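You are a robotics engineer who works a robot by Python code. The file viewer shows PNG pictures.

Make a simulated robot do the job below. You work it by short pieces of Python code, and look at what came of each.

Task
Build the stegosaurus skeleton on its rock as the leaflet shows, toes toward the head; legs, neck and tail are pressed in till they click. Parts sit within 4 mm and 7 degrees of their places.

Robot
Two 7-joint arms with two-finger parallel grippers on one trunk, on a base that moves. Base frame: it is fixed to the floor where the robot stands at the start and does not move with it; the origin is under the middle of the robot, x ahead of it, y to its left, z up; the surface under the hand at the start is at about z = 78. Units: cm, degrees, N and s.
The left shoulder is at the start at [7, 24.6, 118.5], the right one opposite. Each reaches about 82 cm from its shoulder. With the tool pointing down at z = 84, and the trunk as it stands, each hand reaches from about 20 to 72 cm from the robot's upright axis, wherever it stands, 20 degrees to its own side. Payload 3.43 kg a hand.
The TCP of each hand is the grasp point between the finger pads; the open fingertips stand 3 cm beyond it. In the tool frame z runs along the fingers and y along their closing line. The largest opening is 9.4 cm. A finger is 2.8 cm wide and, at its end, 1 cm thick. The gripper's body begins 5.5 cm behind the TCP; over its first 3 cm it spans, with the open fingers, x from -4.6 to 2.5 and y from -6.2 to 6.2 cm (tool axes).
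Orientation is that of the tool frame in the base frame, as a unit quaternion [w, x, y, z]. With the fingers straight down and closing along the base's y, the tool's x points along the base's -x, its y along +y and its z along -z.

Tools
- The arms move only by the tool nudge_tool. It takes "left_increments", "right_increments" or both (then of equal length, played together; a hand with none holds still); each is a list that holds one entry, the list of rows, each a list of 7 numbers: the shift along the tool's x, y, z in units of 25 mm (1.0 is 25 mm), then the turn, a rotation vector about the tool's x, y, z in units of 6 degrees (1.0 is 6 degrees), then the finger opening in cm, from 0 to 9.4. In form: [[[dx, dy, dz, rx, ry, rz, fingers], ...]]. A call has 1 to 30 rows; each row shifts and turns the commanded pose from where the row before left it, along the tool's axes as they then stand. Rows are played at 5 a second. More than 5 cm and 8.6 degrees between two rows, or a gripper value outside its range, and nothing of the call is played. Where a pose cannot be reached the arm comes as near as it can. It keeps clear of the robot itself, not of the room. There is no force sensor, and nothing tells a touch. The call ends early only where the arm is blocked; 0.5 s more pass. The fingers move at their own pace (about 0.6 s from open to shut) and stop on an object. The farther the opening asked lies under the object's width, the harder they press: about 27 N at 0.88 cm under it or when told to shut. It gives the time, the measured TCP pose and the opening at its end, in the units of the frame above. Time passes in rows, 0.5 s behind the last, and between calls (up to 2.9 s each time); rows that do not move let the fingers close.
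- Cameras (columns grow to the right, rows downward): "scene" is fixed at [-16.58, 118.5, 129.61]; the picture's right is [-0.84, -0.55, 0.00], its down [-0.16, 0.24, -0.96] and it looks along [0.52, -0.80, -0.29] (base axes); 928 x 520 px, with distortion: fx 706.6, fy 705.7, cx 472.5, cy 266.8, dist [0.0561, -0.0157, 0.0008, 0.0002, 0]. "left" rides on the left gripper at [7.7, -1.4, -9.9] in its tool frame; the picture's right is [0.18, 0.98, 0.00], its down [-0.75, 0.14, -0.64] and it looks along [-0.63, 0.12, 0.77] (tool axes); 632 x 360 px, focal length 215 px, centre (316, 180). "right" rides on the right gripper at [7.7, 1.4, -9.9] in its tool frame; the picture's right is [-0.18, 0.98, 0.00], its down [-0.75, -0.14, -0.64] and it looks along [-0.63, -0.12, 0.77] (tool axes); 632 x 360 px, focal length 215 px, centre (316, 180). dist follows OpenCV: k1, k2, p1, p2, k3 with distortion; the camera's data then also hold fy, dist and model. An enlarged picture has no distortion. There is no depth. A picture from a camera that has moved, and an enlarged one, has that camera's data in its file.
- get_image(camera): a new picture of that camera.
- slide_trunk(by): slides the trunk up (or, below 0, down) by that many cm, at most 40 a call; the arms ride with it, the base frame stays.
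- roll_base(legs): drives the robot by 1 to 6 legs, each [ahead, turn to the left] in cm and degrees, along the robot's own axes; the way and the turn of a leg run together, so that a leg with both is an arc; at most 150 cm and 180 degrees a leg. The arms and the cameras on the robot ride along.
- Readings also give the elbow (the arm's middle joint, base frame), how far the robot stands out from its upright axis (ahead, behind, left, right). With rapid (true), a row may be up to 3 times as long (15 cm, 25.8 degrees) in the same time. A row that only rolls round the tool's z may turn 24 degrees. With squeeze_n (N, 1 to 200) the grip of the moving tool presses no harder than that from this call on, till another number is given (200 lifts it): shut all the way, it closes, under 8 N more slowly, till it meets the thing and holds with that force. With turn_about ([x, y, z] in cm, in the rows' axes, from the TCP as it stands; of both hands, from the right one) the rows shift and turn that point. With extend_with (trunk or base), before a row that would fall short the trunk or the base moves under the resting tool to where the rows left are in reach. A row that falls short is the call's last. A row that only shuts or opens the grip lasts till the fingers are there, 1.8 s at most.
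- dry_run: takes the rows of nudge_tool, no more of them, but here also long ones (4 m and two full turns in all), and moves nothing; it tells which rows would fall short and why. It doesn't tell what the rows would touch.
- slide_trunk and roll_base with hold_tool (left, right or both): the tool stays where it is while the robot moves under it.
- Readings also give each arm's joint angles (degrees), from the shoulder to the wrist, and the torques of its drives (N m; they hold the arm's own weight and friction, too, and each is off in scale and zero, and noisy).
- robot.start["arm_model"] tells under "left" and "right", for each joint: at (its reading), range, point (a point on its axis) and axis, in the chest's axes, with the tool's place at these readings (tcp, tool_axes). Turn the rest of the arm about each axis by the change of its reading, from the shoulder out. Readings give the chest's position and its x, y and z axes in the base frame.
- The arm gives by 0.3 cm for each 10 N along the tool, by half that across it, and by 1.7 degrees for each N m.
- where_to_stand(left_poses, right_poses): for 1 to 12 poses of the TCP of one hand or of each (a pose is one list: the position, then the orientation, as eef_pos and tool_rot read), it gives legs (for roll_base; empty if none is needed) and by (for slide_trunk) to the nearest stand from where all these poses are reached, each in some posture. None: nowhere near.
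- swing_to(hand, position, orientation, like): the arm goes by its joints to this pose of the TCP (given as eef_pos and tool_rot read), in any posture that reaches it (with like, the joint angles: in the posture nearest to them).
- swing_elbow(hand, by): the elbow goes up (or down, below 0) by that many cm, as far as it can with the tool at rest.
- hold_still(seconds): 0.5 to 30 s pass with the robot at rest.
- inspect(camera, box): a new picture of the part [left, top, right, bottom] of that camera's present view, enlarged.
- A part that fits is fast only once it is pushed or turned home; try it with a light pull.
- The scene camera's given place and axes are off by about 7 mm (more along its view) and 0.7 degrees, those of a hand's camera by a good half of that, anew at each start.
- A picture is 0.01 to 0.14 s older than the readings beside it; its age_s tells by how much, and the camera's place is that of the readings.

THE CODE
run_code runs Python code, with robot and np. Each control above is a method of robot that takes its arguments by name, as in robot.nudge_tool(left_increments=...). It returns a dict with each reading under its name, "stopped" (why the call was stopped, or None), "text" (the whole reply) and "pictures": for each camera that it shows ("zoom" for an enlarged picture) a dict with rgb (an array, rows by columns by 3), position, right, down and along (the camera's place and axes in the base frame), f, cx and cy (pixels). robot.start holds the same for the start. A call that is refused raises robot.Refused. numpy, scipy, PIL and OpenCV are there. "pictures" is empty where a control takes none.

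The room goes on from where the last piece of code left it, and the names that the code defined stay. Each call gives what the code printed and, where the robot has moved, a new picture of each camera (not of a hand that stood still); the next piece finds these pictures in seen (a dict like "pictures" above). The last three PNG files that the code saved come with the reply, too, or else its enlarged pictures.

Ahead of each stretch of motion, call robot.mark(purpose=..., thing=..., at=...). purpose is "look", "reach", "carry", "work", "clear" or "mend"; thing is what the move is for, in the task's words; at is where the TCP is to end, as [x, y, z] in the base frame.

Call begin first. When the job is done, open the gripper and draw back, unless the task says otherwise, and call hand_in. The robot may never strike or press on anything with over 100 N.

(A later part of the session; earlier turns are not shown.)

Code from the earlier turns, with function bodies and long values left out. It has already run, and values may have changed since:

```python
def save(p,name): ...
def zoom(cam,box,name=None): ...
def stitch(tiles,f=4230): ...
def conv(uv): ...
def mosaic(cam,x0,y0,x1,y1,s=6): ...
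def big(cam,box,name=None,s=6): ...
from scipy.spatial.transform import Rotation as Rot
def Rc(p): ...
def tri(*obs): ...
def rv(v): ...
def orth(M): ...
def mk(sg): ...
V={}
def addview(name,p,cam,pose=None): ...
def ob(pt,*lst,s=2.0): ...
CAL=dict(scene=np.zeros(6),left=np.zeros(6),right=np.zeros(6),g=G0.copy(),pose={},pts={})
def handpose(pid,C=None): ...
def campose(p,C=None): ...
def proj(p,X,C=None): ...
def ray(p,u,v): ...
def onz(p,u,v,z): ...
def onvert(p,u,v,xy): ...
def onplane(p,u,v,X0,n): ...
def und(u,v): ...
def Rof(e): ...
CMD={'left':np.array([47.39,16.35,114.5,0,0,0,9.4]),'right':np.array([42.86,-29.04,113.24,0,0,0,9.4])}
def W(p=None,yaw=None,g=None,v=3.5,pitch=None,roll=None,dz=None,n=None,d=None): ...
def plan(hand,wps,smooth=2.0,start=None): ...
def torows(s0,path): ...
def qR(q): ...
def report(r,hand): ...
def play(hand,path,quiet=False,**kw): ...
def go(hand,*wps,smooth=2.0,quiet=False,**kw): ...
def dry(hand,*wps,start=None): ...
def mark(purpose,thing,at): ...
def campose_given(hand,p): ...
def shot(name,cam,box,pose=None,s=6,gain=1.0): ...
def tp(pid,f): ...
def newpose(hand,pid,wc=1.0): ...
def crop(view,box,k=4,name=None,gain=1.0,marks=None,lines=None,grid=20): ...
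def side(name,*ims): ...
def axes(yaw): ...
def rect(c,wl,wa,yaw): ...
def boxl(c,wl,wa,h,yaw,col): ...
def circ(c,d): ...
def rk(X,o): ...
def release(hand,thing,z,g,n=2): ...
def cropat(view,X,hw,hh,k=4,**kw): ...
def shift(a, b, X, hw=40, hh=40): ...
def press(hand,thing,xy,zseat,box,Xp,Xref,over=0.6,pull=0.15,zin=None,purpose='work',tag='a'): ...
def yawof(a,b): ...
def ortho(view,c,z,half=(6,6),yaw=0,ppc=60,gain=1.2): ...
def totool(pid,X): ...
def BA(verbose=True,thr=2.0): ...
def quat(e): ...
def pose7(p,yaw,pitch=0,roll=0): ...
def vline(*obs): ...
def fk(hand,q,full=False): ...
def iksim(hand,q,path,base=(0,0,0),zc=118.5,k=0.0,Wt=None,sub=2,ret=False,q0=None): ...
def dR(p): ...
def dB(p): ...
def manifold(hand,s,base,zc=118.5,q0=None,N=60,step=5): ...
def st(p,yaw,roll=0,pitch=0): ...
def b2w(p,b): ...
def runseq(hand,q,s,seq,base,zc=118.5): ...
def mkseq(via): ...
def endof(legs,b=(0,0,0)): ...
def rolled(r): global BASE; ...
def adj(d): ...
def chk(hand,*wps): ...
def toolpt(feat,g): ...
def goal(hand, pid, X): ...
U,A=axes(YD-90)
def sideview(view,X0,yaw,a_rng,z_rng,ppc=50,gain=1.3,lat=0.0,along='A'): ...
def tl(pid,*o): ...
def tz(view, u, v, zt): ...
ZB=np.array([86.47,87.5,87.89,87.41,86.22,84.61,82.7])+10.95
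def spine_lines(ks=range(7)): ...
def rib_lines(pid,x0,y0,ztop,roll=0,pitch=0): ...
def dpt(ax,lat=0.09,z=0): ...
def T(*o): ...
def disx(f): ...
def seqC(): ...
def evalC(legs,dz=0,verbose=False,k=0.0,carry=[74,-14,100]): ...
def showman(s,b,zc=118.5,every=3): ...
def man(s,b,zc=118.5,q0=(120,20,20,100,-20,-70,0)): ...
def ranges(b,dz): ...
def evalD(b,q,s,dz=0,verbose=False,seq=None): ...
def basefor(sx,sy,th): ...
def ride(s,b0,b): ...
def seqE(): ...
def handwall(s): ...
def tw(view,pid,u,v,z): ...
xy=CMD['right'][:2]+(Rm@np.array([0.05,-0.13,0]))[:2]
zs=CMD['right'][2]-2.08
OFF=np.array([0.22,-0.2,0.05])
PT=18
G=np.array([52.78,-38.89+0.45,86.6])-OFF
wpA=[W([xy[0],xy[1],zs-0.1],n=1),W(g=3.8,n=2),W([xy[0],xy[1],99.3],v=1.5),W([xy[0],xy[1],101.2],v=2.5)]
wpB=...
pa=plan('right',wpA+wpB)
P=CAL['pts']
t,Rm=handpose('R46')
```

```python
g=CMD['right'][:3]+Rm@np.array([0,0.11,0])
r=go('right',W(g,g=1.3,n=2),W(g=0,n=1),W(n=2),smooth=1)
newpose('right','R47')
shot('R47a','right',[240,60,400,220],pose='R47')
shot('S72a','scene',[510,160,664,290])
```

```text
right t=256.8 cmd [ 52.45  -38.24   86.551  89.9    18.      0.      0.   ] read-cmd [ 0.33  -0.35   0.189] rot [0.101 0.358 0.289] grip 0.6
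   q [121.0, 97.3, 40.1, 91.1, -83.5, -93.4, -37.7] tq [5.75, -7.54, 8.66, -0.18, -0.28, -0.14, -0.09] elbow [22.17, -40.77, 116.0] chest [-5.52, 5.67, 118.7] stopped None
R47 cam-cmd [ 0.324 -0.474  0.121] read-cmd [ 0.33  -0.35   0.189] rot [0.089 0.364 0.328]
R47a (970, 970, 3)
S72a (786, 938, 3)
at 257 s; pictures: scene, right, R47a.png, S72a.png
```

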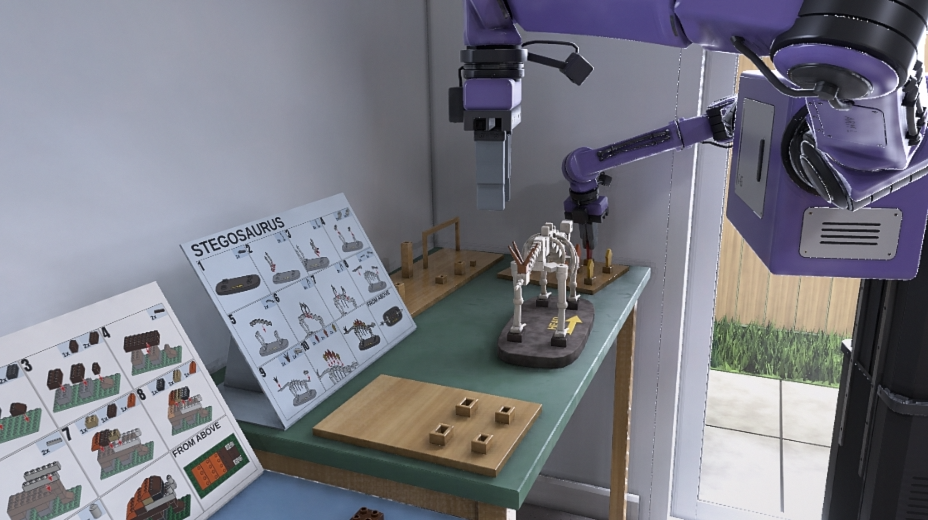

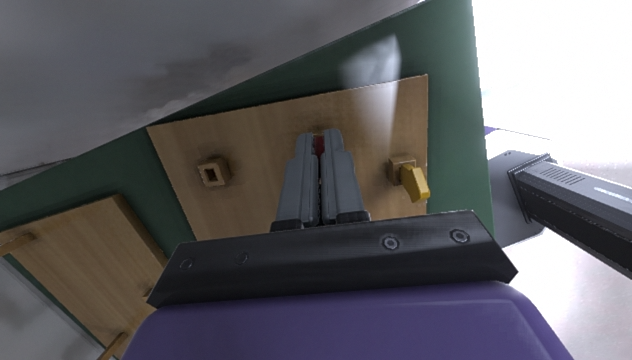

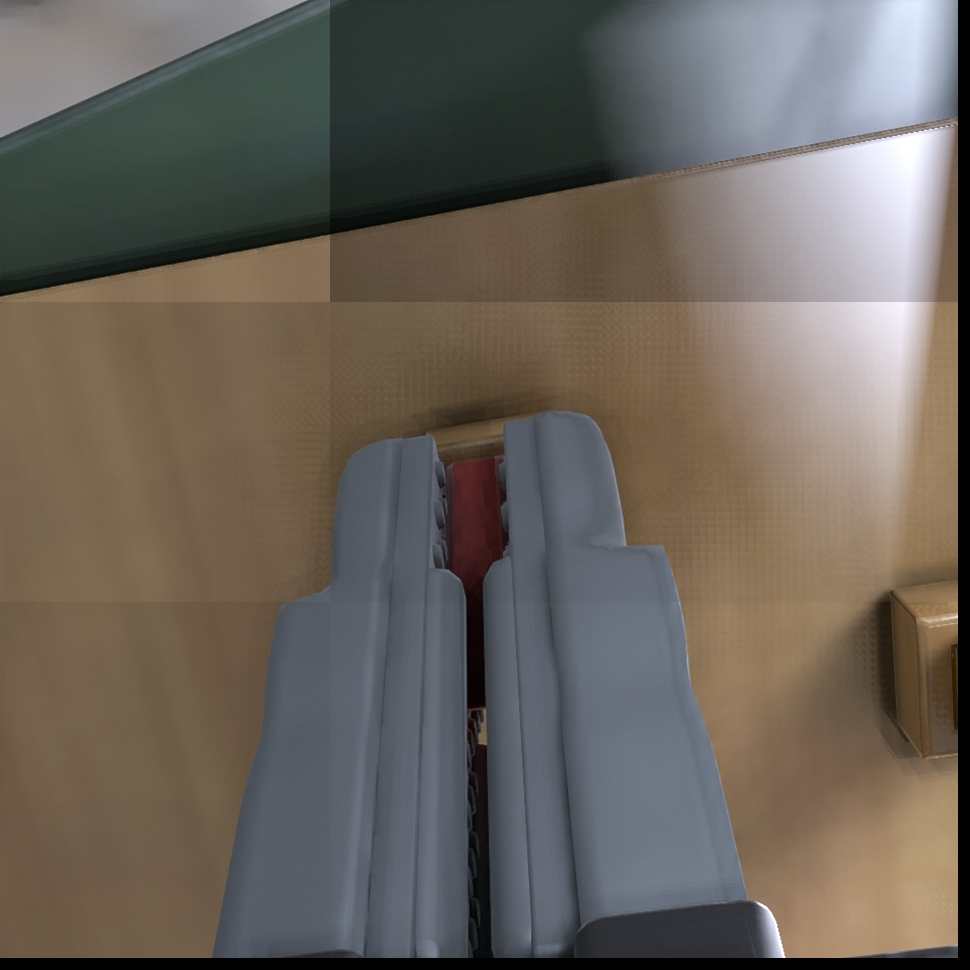

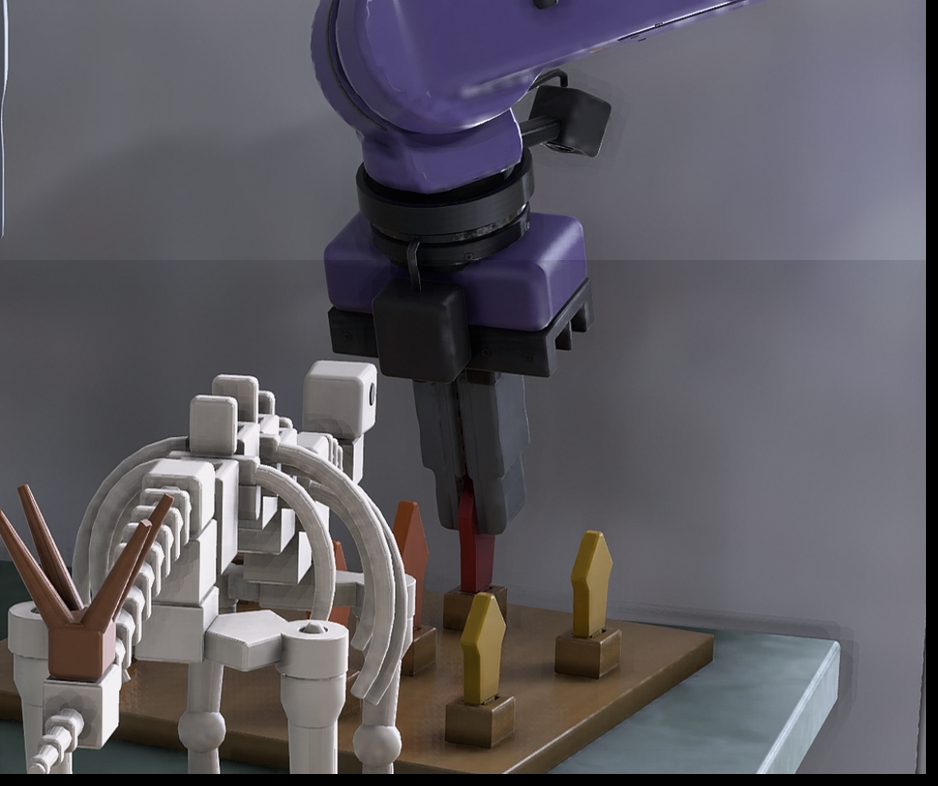

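```python
pegS=totool('R46',[52.67,-38.89,80.75]); pegS[1]=0.0; print(pegS)
def pegpath(pa,peg,L=1.25):
    return np.array([s[:3]+OFF+Rof(s[3:6])@peg-np.array([0,0,L]) for s in pa])
def sock(i): return dpt(3.2*i,lat=0.06,z=ZB[i])
OFF=np.array([0.2,-0.22,0.07])
Rd=Rof([105.96,PT,0]); seat=sock(3)-Rd@pegS-OFF; H=seat+np.array([0,0,2.1]); print(sock(3),seat)
c=CMD['right']
wp=[W(dz=2.0,v=1.0),W([c[0],c[1]+1.5,95],v=3.3),W([49.5,-20,105],yaw=100,v=4.3),W([H[0]+1.0,H[1]-2.2,H[2]+1.6],yaw=105.96,v=4),W(H+np.array([0,0,1.0]),v=1.5),W(H,v=0.8)]
chk('right',*wp); pa=plan('right',wp); print(len(pa)); print(pegpath(pa,pegS).round(1).tolist()); print(np.round([handwall(s) for s in pa[:8]],1))
```

```text
[-1.384  0.     5.722]
[41.737  4.151 98.36 ] [ 41.413   4.806 104.16 ]
   path [ 121.   44.   66.  116.  -35. -120.   24.] minmargin [ 44.  45.  81.  23.  80.  28. 135.] elbow [ 36. -23. 129.] wall 13.2 zmin 115.0 err 0.0
20
[[52.6, -38.9, 79.8], [52.6, -38.9, 80.5], [52.6, -38.7, 81.9], [52.6, -38.2, 84.4], [52.5, -36.9, 87.3], [52.1, -34.3, 89.8], [51.5, -30.8, 91.9], [50.9, -27.2, 94.0], [50.3, -23.7, 96.1], [49.5, -20.1, 97.7], [48.5, -16.5, 98.5], [47.3, -12.8, 98.9], [46.2, -9.1, 99.4], [45.0, -5.4, 99.9], [43.9, -1.7, 100.3], [42.9, 1.3, 100.6], [42.2, 3.2, 100.4], [41.8, 4.0, 99.9], [41.7, 4.2, 99.4], [41.7, 4.2, 99.2]]
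[ 3.3  3.3  3.4  3.9  5.2  7.9 11.5 15.1]
at 257 s; pictures: none, as the robot has not moved
```

```python
mark('carry','red plate',list(seat))
r=go('right',*wp)
newpose('right','R48')
shot('R48a','right',[220,20,420,220],pose='R48',s=5)
shot('S73a','scene',[480,130,634,290])
```

```text
right t=261.2 cmd [ 41.413   4.806 106.26  105.96   18.      0.      0.   ] read-cmd [ 0.157 -0.366  0.07 ] rot [-0.025  0.297 -0.048] grip 0.6
   q [120.0, 45.0, 67.3, 115.8, -34.7, -121.3, 24.5] tq [11.51, -0.89, 8.09, -2.35, -0.14, -0.2, -0.06] elbow [36.59, -23.07, 129.01] chest [-5.4, 5.7, 118.63] stopped None
R48 cam-cmd [ 0.216 -0.382 -0.023] read-cmd [ 0.157 -0.366  0.07 ] rot [-0.063  0.276  0.052]
R48a (1010, 1010, 3)
S73a (965, 938, 3)
at 261 s; pictures: scene, right, R48a.png, S73a.png
```

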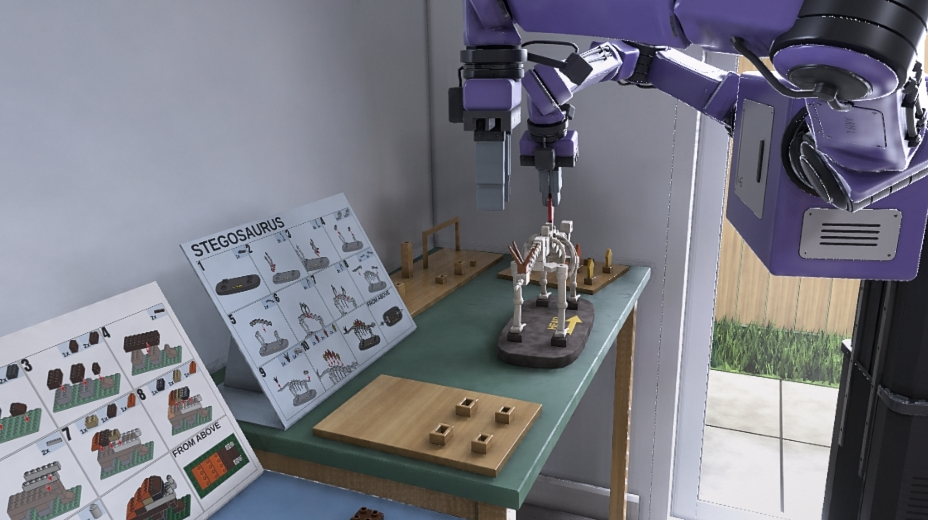

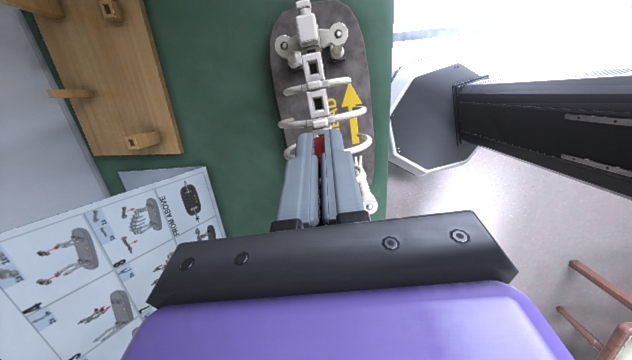

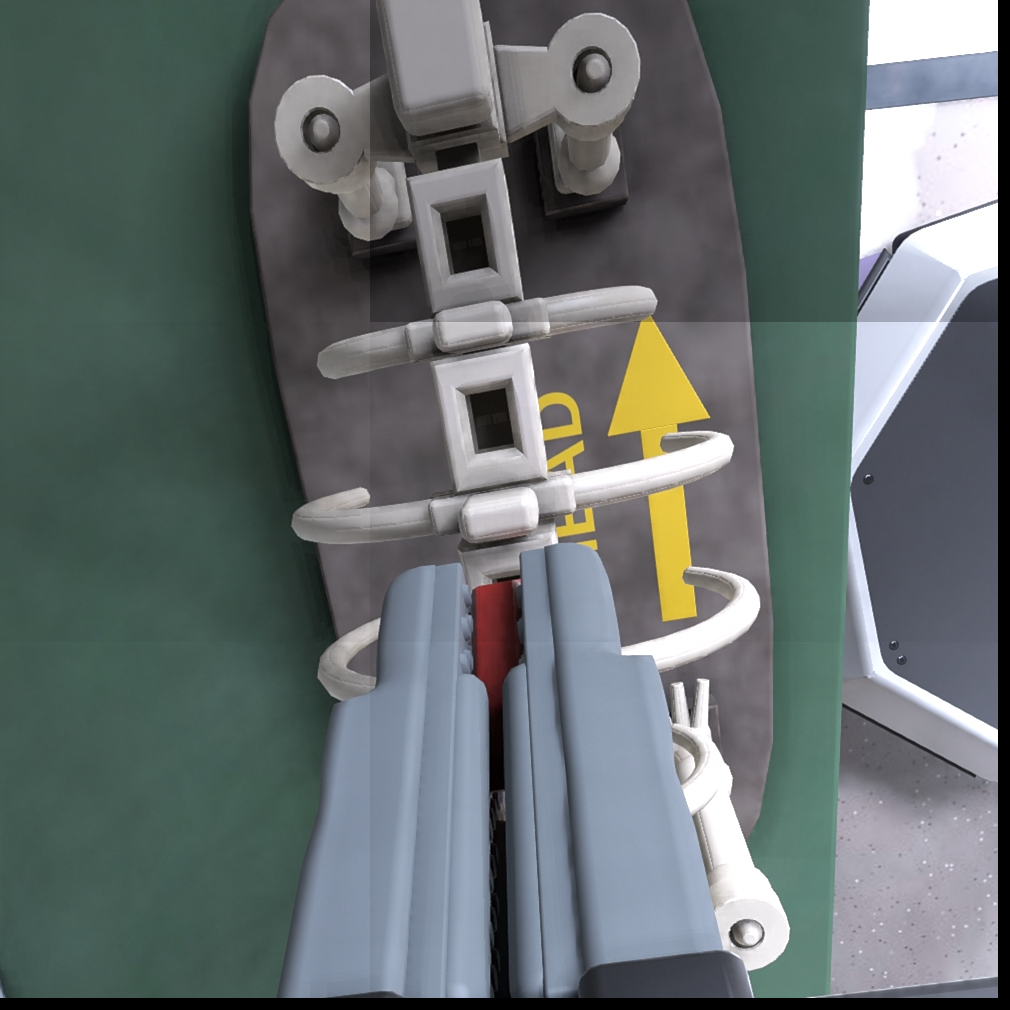

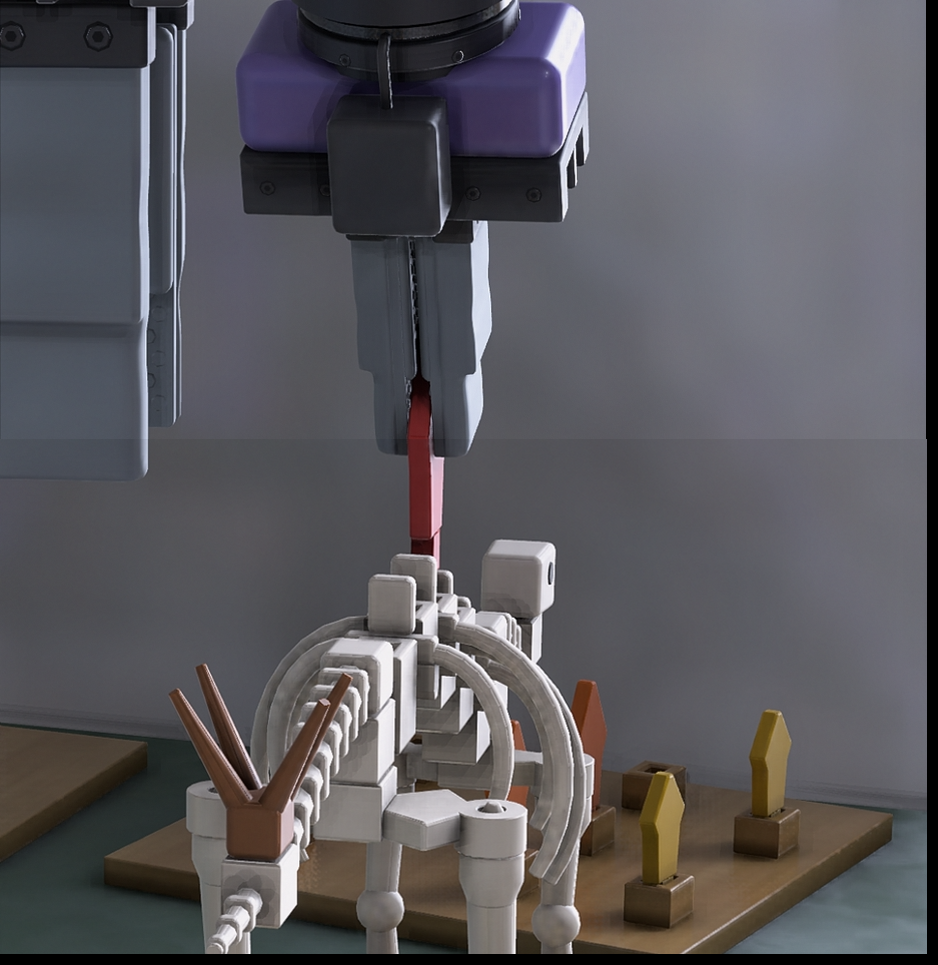

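```python
ob('pFN',('R48a',594,67)); ob('pFF',('R48a',321,128)); ob('pHN',('R48a',747,934))
ob('aL',('R48a',608,436)); ob('aR',('R48a',710,417)); ob('aB1',('R48a',663,621)); ob('aB2',('R48a',696,616))
for k,uv in zip(['b1','b2','b3','b4'],[(267,187),(325,190),(473,193),(534,195)]): ob('T:R48:'+k,('S73a',)+uv)
BA(verbose=False);P=CAL['pts']; t,Rm=handpose('R48'); print(t,t-CMD['right'][:3],np.degrees(Rot.from_matrix(Rof(CMD['right'][3:6]).T@Rm).as_rotvec()))
print('peg',rk(t+Rm@pegS,dpt(0)))
def sockmeas(view,pts,z): 
    X=np.array([rk(onz(V[view],u,v,z),dpt(0)) for u,v in pts]); print(X[:,:2].round(2).tolist(),X.mean(0).round(2))
sockmeas('R48a',[(432,361),(529,343),(547,474),(456,491)],ZB[4]-0.05)
sockmeas('R48a',[(408,177),(500,158),(523,298),(432,315)],ZB[5]-0.1)
crop('R48a',[430,510,580,620],k=6,name='c1',grid=10)
crop('S73a',[370,420,490,640],k=5,name='c2',grid=10)
```

```text
out ('L1a', 'hipc', 745, 483, 2.0) [3.76  1.427]
  out ('L11b', 'pFN', 208, 94, 2.0) [0.88  4.119]
  out ('R2b', 'pHN', 608, 290, 2.0) [-0.305 -4.537]
  out ('R9a', 'd3', 406, 524, 2.0) [ 1.635 -4.031]
  out ('R13a', 'pFF', 123, 35, 2.0) [ 1.526 -4.671]
  out ('S60a', 'nS', 520, 613, 2.0) [-4.11  -0.201]
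  out ('R40b', 'pHN', 683, 103, 2.0) [-0.166  7.175]
[ 41.579   4.512 106.366] [ 0.166 -0.293  0.107] [-0.27   0.01  -0.151]
peg [ -0.114   9.659 100.497]
[[0.83, 14.05], [-0.94, 14.03], [-0.91, 11.75], [0.82, 11.74]] [-0.05 12.89 97.12]
[[0.83, 17.24], [-0.89, 17.23], [-0.94, 14.87], [0.83, 14.88]] [-0.04 16.06 95.46]
at 261 s; pictures: c1.png, c2.png
```

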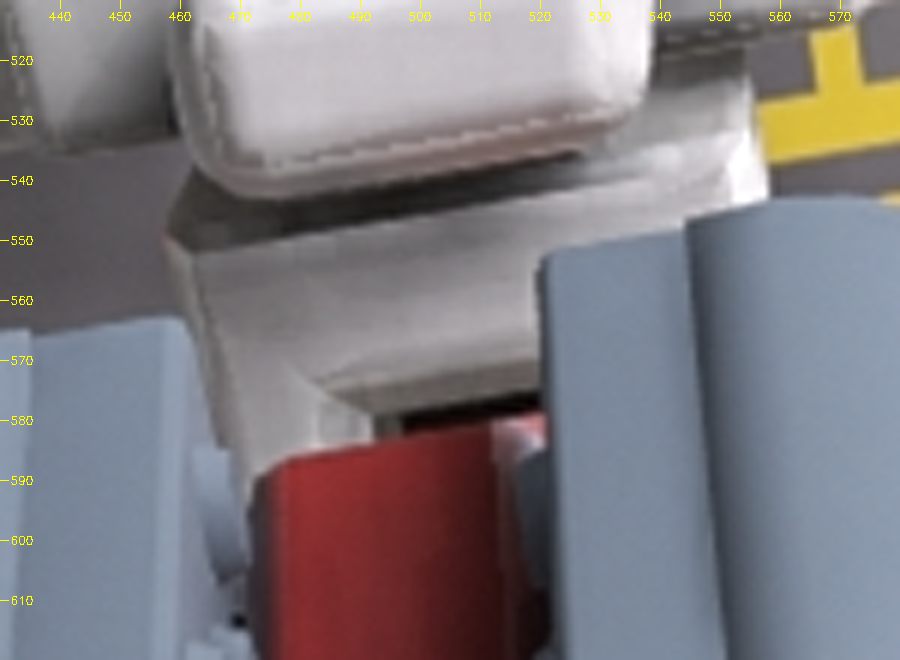

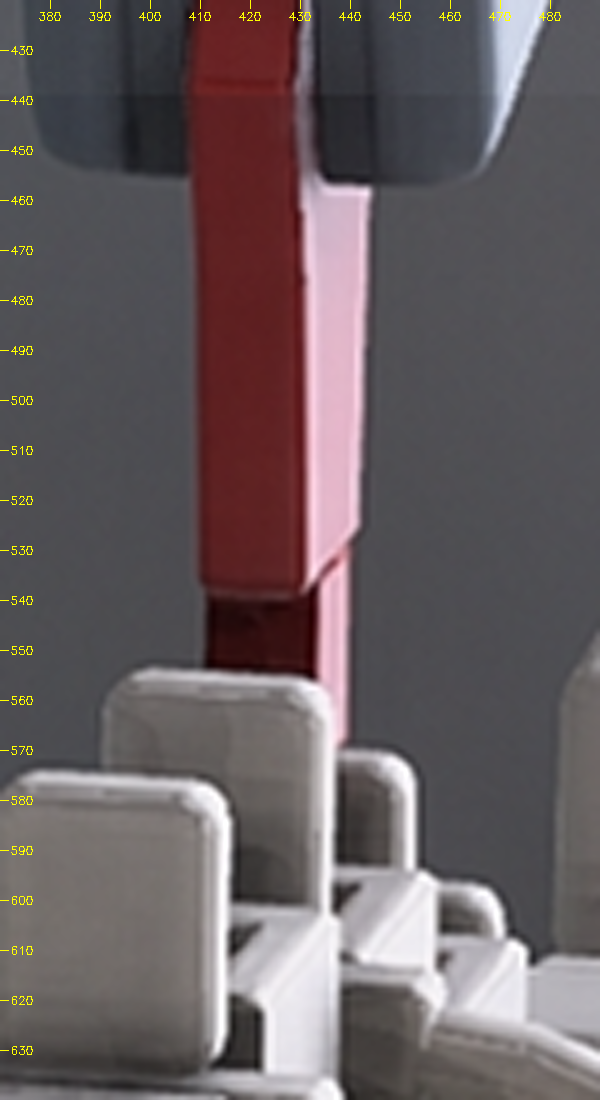

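```python
A3=np.array([A[0],A[1],0.]) if len(A)==2 else np.array(A)
def sc(view,u,v,ax): return rk(onplane(V[view],u,v,dpt(ax),A3),dpt(0)).round(2)
print('peg',sc('S73a',425.5,550,9.66),'shoulder rear',sc('S73a',420.5,539,9.66-0.8))
print('d3 front-near corner',sc('S73a',457,596,9.67+1.17),'d2',sc('S73a',437,604,6.47+1.17),'d4',sc('S73a',475,612,12.87+1.17))
print('d3 front corners',[rk(onz(V['R48a'],u,v,ZB[3]-0.08),dpt(0)).round(2) for u,v in [(458,549),(556,531),(482,575)]])
```

```text
peg [-0.11  9.66 99.9 ] shoulder rear [ -0.1    8.86 100.43]
d3 front-near corner [-0.9  10.84 98.21] d2 [-0.89  7.64 98.71] d4 [-0.9  14.04 96.94]
d3 front corners [array([ 0.86, 10.83, 98.28]), array([-0.94, 10.85, 98.28]), array([ 0.51, 10.3 , 98.28])]
at 261 s; pictures: none, as the robot has not moved
```

```python
U2=np.array(U[:2]); A2=np.array(A[:2])
xy=CMD['right'][:2]+0.08*U2+0.01*A2
zs=CMD['right'][2]-2.13
mark('carry','red plate',[xy[0],xy[1],zs])
r=go('right',W([xy[0],xy[1],zs+1.5],v=0.6),W([xy[0],xy[1],zs],v=0.5),smooth=1)
shot('R49a','right',[220,20,420,220],s=5)
shot('S74a','scene',[480,130,634,290])
print(shift('S73a','S74a',P['tc1']+np.array([0,0,-1]),20,20), shift('S73a','S74a',dpt(9.6,z=95),20,20))
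crop('S74a',[370,460,490,660],k=5,name='c2',grid=10)
```

```text
right t=262.8 cmd [ 41.493   4.818 104.13  105.96   18.      0.      0.   ] read-cmd [ 0.197 -0.228  0.07 ] rot [-0.025  0.297 -0.048] grip 0.6
   q [117.4, 44.9, 66.6, 116.0, -38.8, -118.6, 23.7] tq [12.07, -1.26, 7.8, -2.45, 0.01, -0.27, -0.09] elbow [37.04, -22.99, 127.94] chest [-5.42, 5.68, 118.63] stopped None
R49a (1010, 1010, 3)
S74a (965, 938, 3)
[-0.189 -0.072  0.995] [-0.341  0.035  0.989]
at 263 s; pictures: scene, right, R49a.png, S74a.png, c2.png
```

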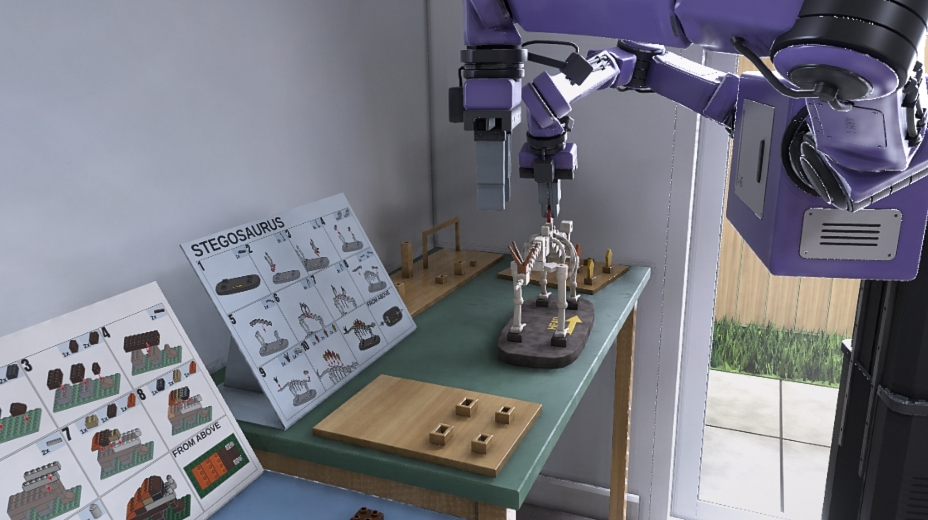

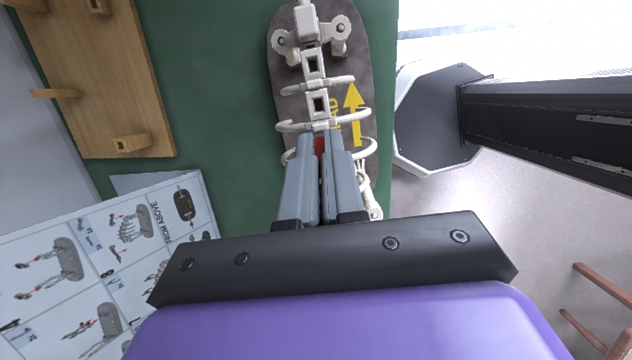

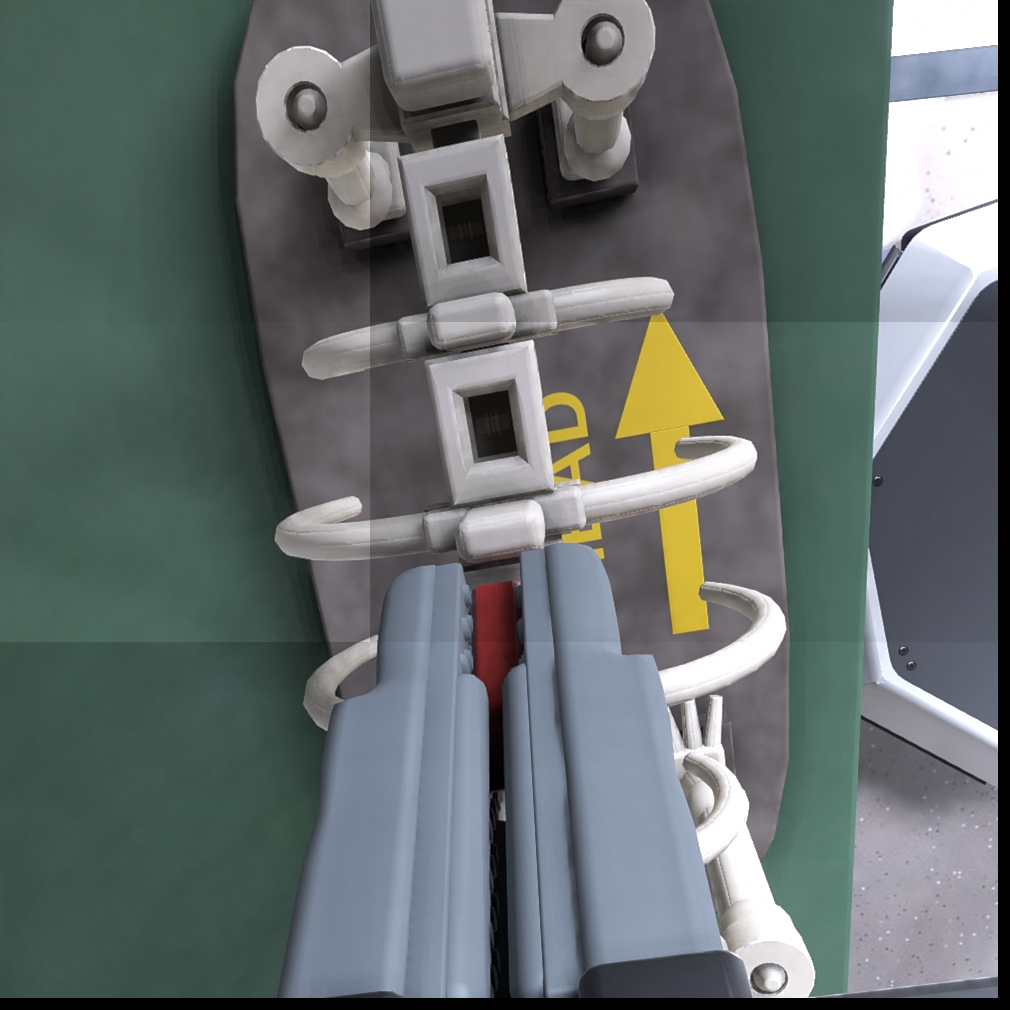

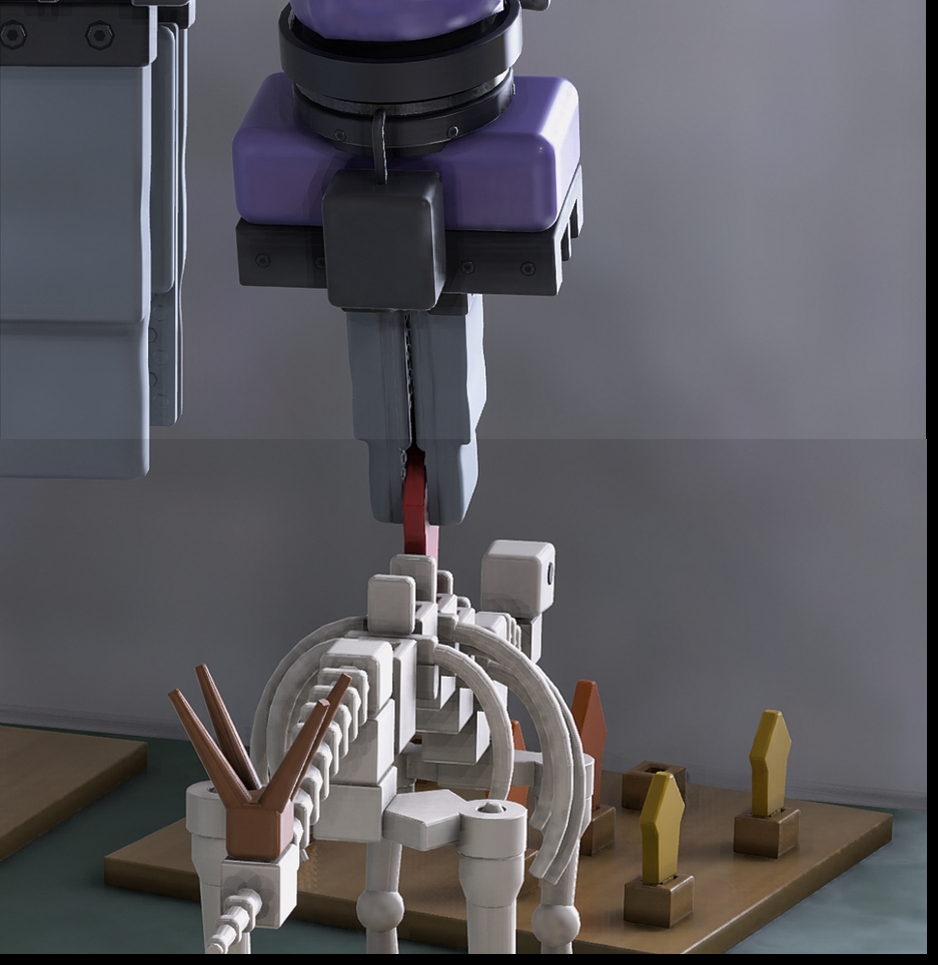

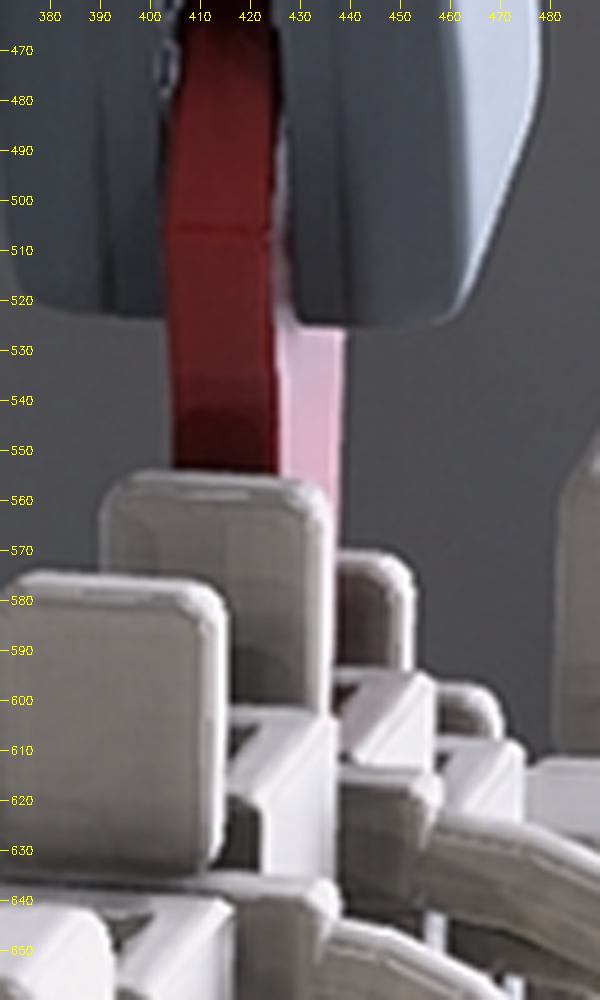

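```python
OFFP=np.array([0.22,-0.21,0.07])
G=np.array([52.68,-31.93,86.4])-OFFP
c=CMD['right']
wpA=[W(g=2.4,n=2),W([c[0]+0.15,c[1]-0.5,106.2],v=1.5),W([c[0]+0.7,c[1]-2.5,108.6],v=3)]
wpB=[W([49.5,-19,104],yaw=99,pitch=5,v=4.3),W([G[0],G[1]+0.5,93],yaw=89.9,pitch=0,v=4),W([G[0],G[1],89.5],v=2.2),W(G,v=1.2)]
chk('right',*(wpA+wpB))
mark('clear','red plate',[c[0]+0.7,c[1]-2.5,108.6])
r=go('right',*wpA,smooth=1)
mark('reach','orange plate',list(G))
r=go('right',*wpB)
newpose('right','R50')
shot('R50a','right',[240,60,400,220],pose='R50')
shot('S75a','scene',[500,160,654,290])
```

```text
path [115.  97.  46.  93. -70. -85. -44.] minmargin [ 46.  46.  80.  23.  94.  37. 128.] elbow [ 22. -41. 116.] wall 13.2 zmin 116.0 err 0.0
right t=264.8 cmd [ 42.193   2.318 108.6   105.96   18.      0.      2.4  ] read-cmd [ 0.247 -0.138  0.18 ] rot [-0.108  0.218  0.053] grip 2.36
   q [124.4, 49.3, 66.4, 116.7, -31.0, -125.3, 23.1] tq [12.07, -2.05, 8.13, -3.35, 0.03, -0.4, -0.02] elbow [35.57, -25.08, 129.12] chest [-5.53, 5.65, 118.51] stopped None
right t=268.6 cmd [ 52.46 -31.72  86.33  89.9    0.     0.     2.4 ] read-cmd [ 0.27 -0.26  0.05] rot [-0.243  0.081  0.343] grip 2.36
   q [113.7, 96.9, 47.8, 93.0, -69.4, -85.1, -44.1] tq [6.18, -4.65, 8.98, 0.34, -0.12, -0.11, -0.08] elbow [22.31, -40.77, 116.0] chest [-5.52, 5.6, 118.56] stopped None
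R50 cam-cmd [ 0.195 -0.345  0.021] read-cmd [ 0.27 -0.26  0.05] rot [-0.212  0.13   0.351]
R50a (970, 970, 3)
S75a (786, 938, 3)
at 269 s; pictures: scene, right, R50a.png, S75a.png
```

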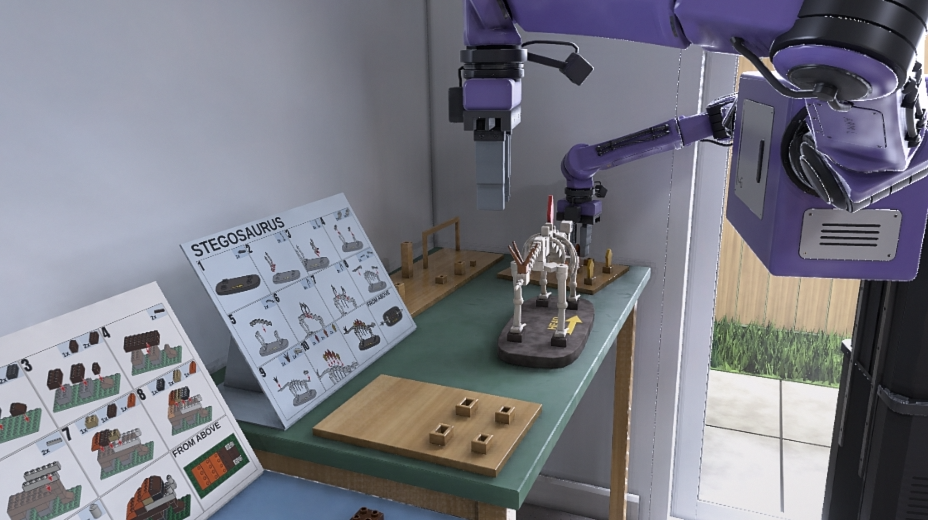

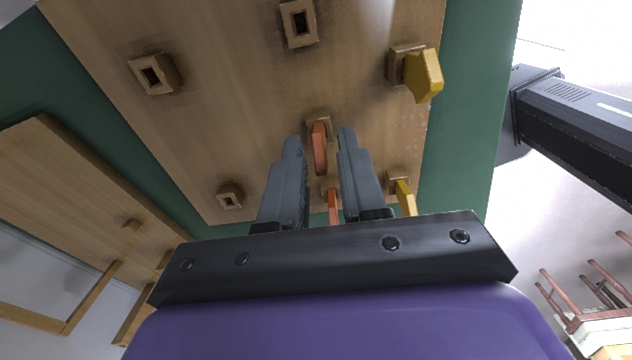

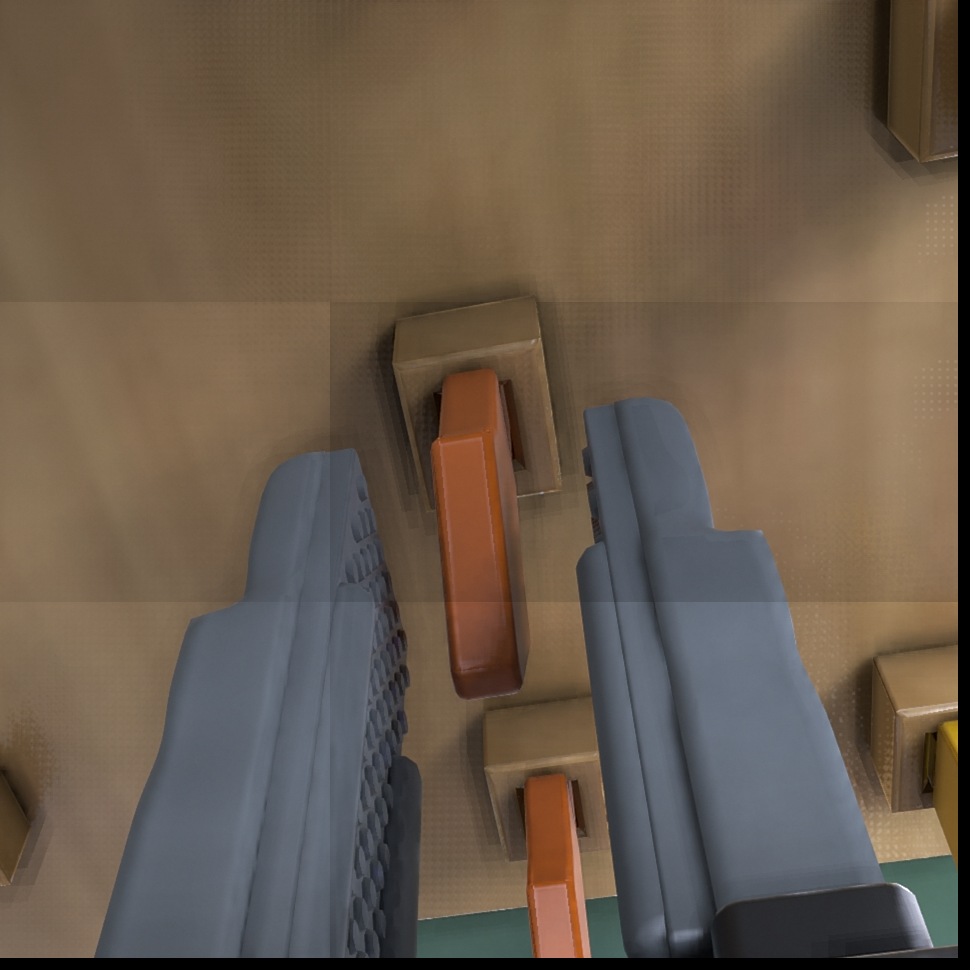

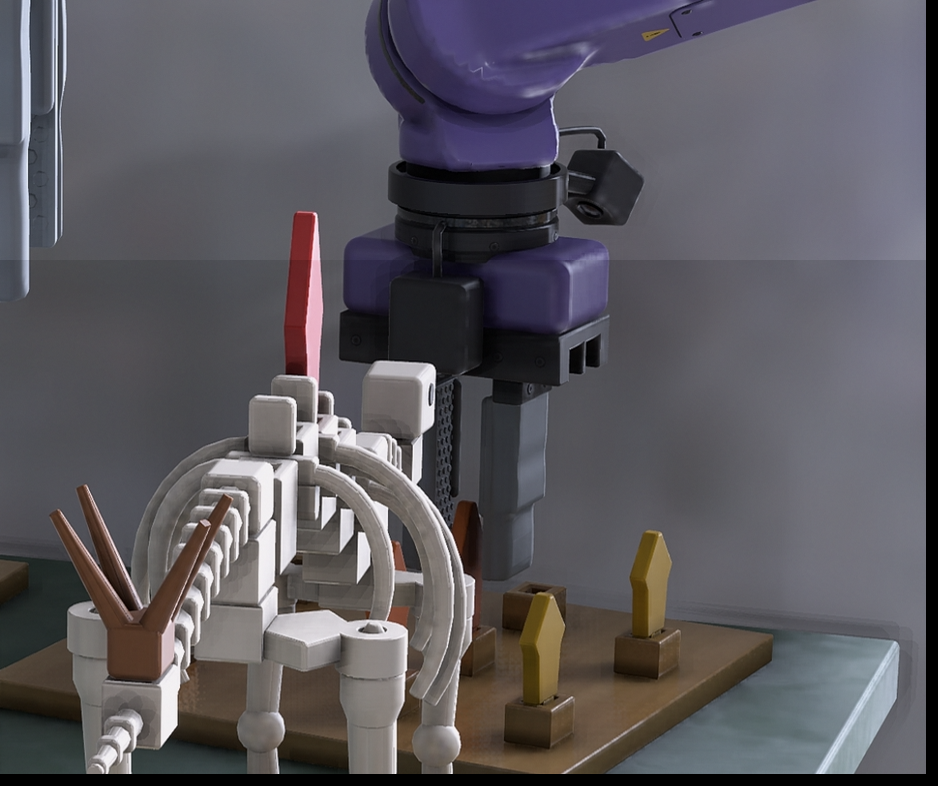

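```python
def platemeas(view,pid,scr,sview,stand,wide,top,ztop,zw):
    global P
    for k,uv in scr.items(): ob('T:%s:%s'%(pid,k),(sview,)+uv)
    BA(verbose=False);P=CAL['pts']; t,Rm=handpose(pid); print(t,t-CMD['right'][:3])
    S=[totool(pid,onz(V[view],u,v,80.68)) for u,v in stand]; print('stand',np.round(S,2).tolist())
    c=(S[0]+S[2])/2; print('stand centre',c.round(2),'yaw',np.degrees(np.arctan2(*(S[1]-S[0])[:2])).round(1),np.degrees(np.arctan2((S[1]-S[2])[1],(S[1]-S[2])[0])).round(1))
    print('wide',[totool(pid,onz(V[view],u,v,zw)).round(2) for u,v in wide]); print('top',[totool(pid,onz(V[view],u,v,ztop)).round(2) for u,v in top])
    return c
pc=platemeas('R50a','R50',{'b1':(356,339),'b3':(498,356),'b4':(541,360)},'S75a',[(393,364),(542,339),(561,490)],[(432,441),(498,431)],[(452,682),(522,675)],86.05,83.55)
```

```text
out ('L1a', 'hipc', 745, 483, 2.0) [3.77  1.418]
  out ('L11b', 'pFN', 208, 94, 2.0) [0.898 4.099]
  out ('R2b', 'pHN', 608, 290, 2.0) [-0.302 -4.547]
  out ('R9a', 'd3', 406, 524, 2.0) [ 1.632 -4.028]
  out ('R13a', 'pFF', 123, 35, 2.0) [ 1.535 -4.65 ]
  out ('S60a', 'nS', 520, 613, 2.0) [-4.101 -0.201]
  out ('R40b', 'pHN', 683, 103, 2.0) [-0.179  7.158]
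[ 52.618 -31.933  86.421] [ 0.158 -0.213  0.091]
stand [[1.07, -1.01, 5.74], [1.05, 0.9, 5.75], [-1.12, 0.85, 5.74]]
stand centre [-0.02 -0.08  5.74] yaw -0.7 1.4
wide [array([ 1.38, -0.39,  2.88]), array([1.37, 0.33, 2.88])]
top [array([ 0.02, -0.42,  0.37]), array([-0.02,  0.28,  0.37])]
at 269 s; pictures: none, as the robot has not moved
```

```python
print(tz('R47a',447,465,3.15),tz('R47a',503,457,3.15))
t,Rm=handpose('R50')
g=CMD['right'][:3]+Rm@np.array([0,-0.07,0])
r=go('right',W(g,g=1.3,n=2),W(g=0,n=1),W(n=2),smooth=1)
shot('R51a','right',[240,60,400,220])
pegS=np.array([-0.02,0.02,5.6])
OFF=np.array([0.19,-0.27,0.09])
def sock(i): return dpt(3.2*i+0.06,lat=0.06,z=ZB[i]-0.06)
Rd=Rof([105.96,0,0]); seat=sock(2)-Rd@pegS-OFF; H=seat+np.array([0,0,2.1]); print(sock(2),seat)
U3=np.array([U[0],U[1],0]); c=CMD['right']
wp=[W(dz=2.0,v=1.0),W([c[0],c[1]+1,94.5],v=3.3),W([52,-16,103],yaw=99,v=4.3),W(H+U3*5.5-A3*-1.0+[0,0,1.7],yaw=105.96,v=4.2),W(H+[0,0,1.5],v=2.2),W(H,v=0.8)]
chk('right',*wp); pa=plan('right',wp); print(len(pa)); print([rk(p,dpt(0)).round(1).tolist() for p in pegpath(pa,pegS)])
```

```text
[ 0.921 -0.318  3.15 ] [0.904 0.313 3.15 ]
right t=274.9 cmd [ 52.53 -31.72  86.33  89.9    0.     0.     0.  ] read-cmd [ 0.21 -0.15  0.14] rot [-0.243  0.081  0.343] grip 0.69
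   q [113.7, 96.8, 47.8, 92.8, -69.3, -85.1, -44.1] tq [6.0, -5.42, 8.8, -0.03, -0.03, -0.08, -0.06] elbow [22.0, -40.63, 116.2] chest [-5.53, 5.61, 118.56] stopped None
R51a (970, 970, 3)
[40.875  7.168 98.78 ] [ 40.71    7.424 104.29 ]
   path [ 121.   51.   68.  118.  -41. -101.   11.] minmargin [ 48.  47.  79.  26.  95.  51. 128.] elbow [ 36. -26. 128.] wall 13.2 zmin 116.0 err 0.0
21
[[0.6, 47.3, 79.8], [0.6, 47.3, 80.5], [0.6, 47.2, 82.0], [0.7, 46.9, 84.5], [1.0, 45.7, 87.3], [1.7, 43.1, 89.7], [2.5, 39.6, 91.8], [3.4, 36.1, 93.8], [4.1, 32.6, 95.7], [4.5, 28.8, 96.9], [4.7, 24.8, 97.7], [4.9, 20.9, 98.6], [5.1, 16.9, 99.4], [5.2, 13.0, 100.2], [5.2, 9.4, 100.9], [4.1, 7.4, 101.2], [2.2, 6.9, 101.2], [0.6, 6.6, 101.0], [-0.0, 6.5, 100.4], [-0.0, 6.5, 99.8], [-0.0, 6.5, 99.6]]
at 275 s; pictures: scene, right, R51a.png
```

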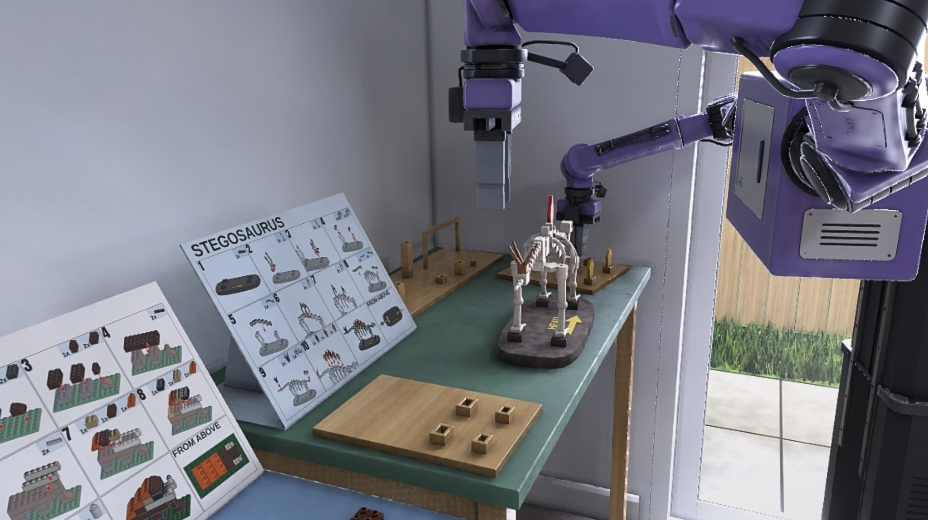

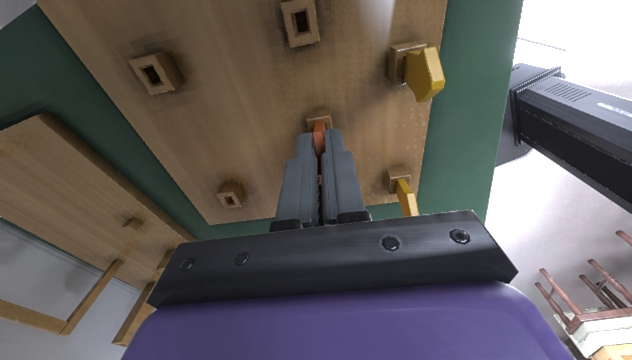

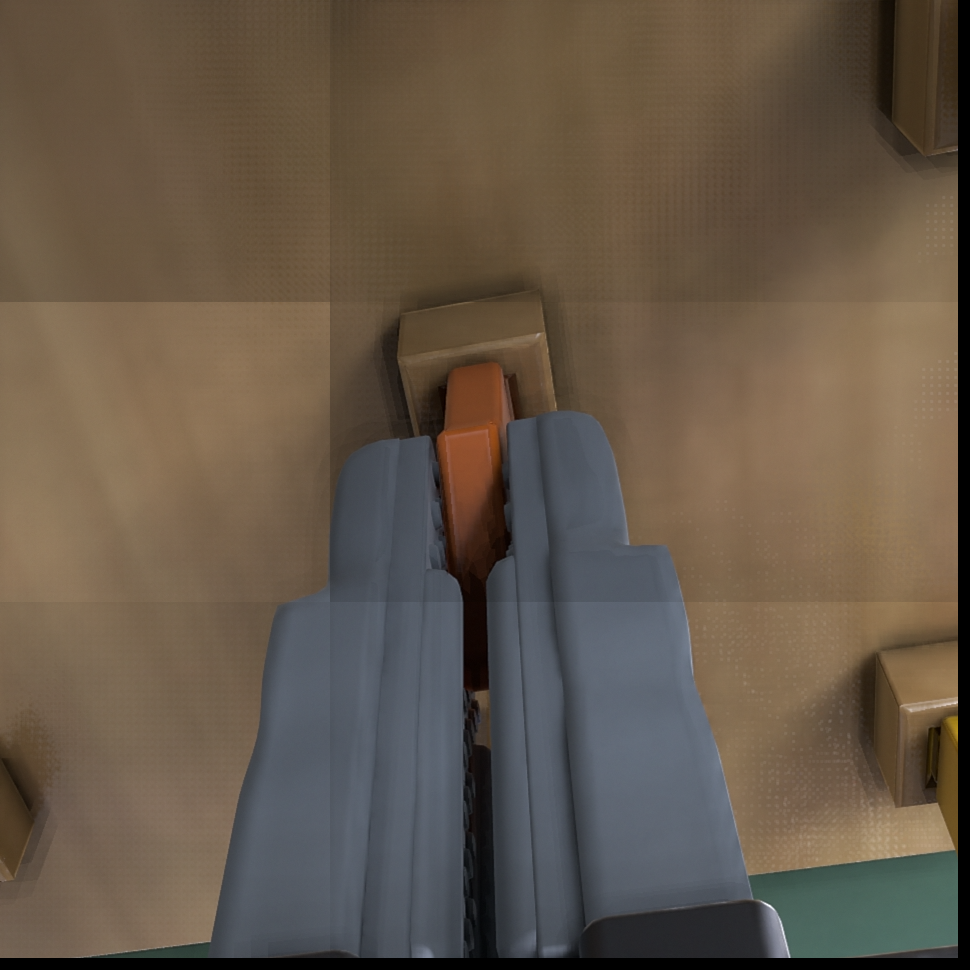

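```python
V['R51a']['pose']='R50'
print([totool('R50',onz(V['R50a'],u,v,80.68)).round(2) for u,v in [(397,357),(546,333)]])
pegS=np.array([0.06,0.0,5.62])
seat=sock(2)-Rd@pegS-OFF; H=seat+np.array([0,0,2.1])
wp=[W(dz=2.0,v=1.0),W([c[0],c[1]+1,94.5],v=3.3),W([52,-16,103],yaw=99,v=4.3),W(H+U3*5.5+A3*0.6+[0,0,1.7],yaw=105.96,v=4.2),W(H+[0,0,1.5],v=2.2),W(H,v=0.8)]
mark('carry','orange plate',list(seat))
r=go('right',*wp)
newpose('right','R52')
shot('R52a','right',[220,0,420,200],pose='R52',s=5)
shot('S76a','scene',[480,130,634,290])
```

```text
[array([ 1.15, -0.94,  5.74]), array([1.12, 0.96, 5.75])]
right t=279.5 cmd [ 40.669   7.496 106.41  105.96    0.      0.      0.   ] read-cmd [ 0.231 -0.256  0.15 ] rot [-0.023  0.161  0.14 ] grip 0.69
   q [123.0, 50.6, 65.9, 117.7, -40.0, -99.7, 10.0] tq [11.39, -1.86, 8.2, -2.61, -0.06, 0.03, -0.1] elbow [35.33, -25.64, 128.54] chest [-5.55, 5.66, 118.67] stopped None
R52 cam-cmd [ 0.16  -0.315  0.097] read-cmd [ 0.231 -0.256  0.15 ] rot [0.002 0.195 0.145]
R52a (1010, 1010, 3)
S76a (965, 938, 3)
at 279 s; pictures: scene, right, R52a.png, S76a.png
```

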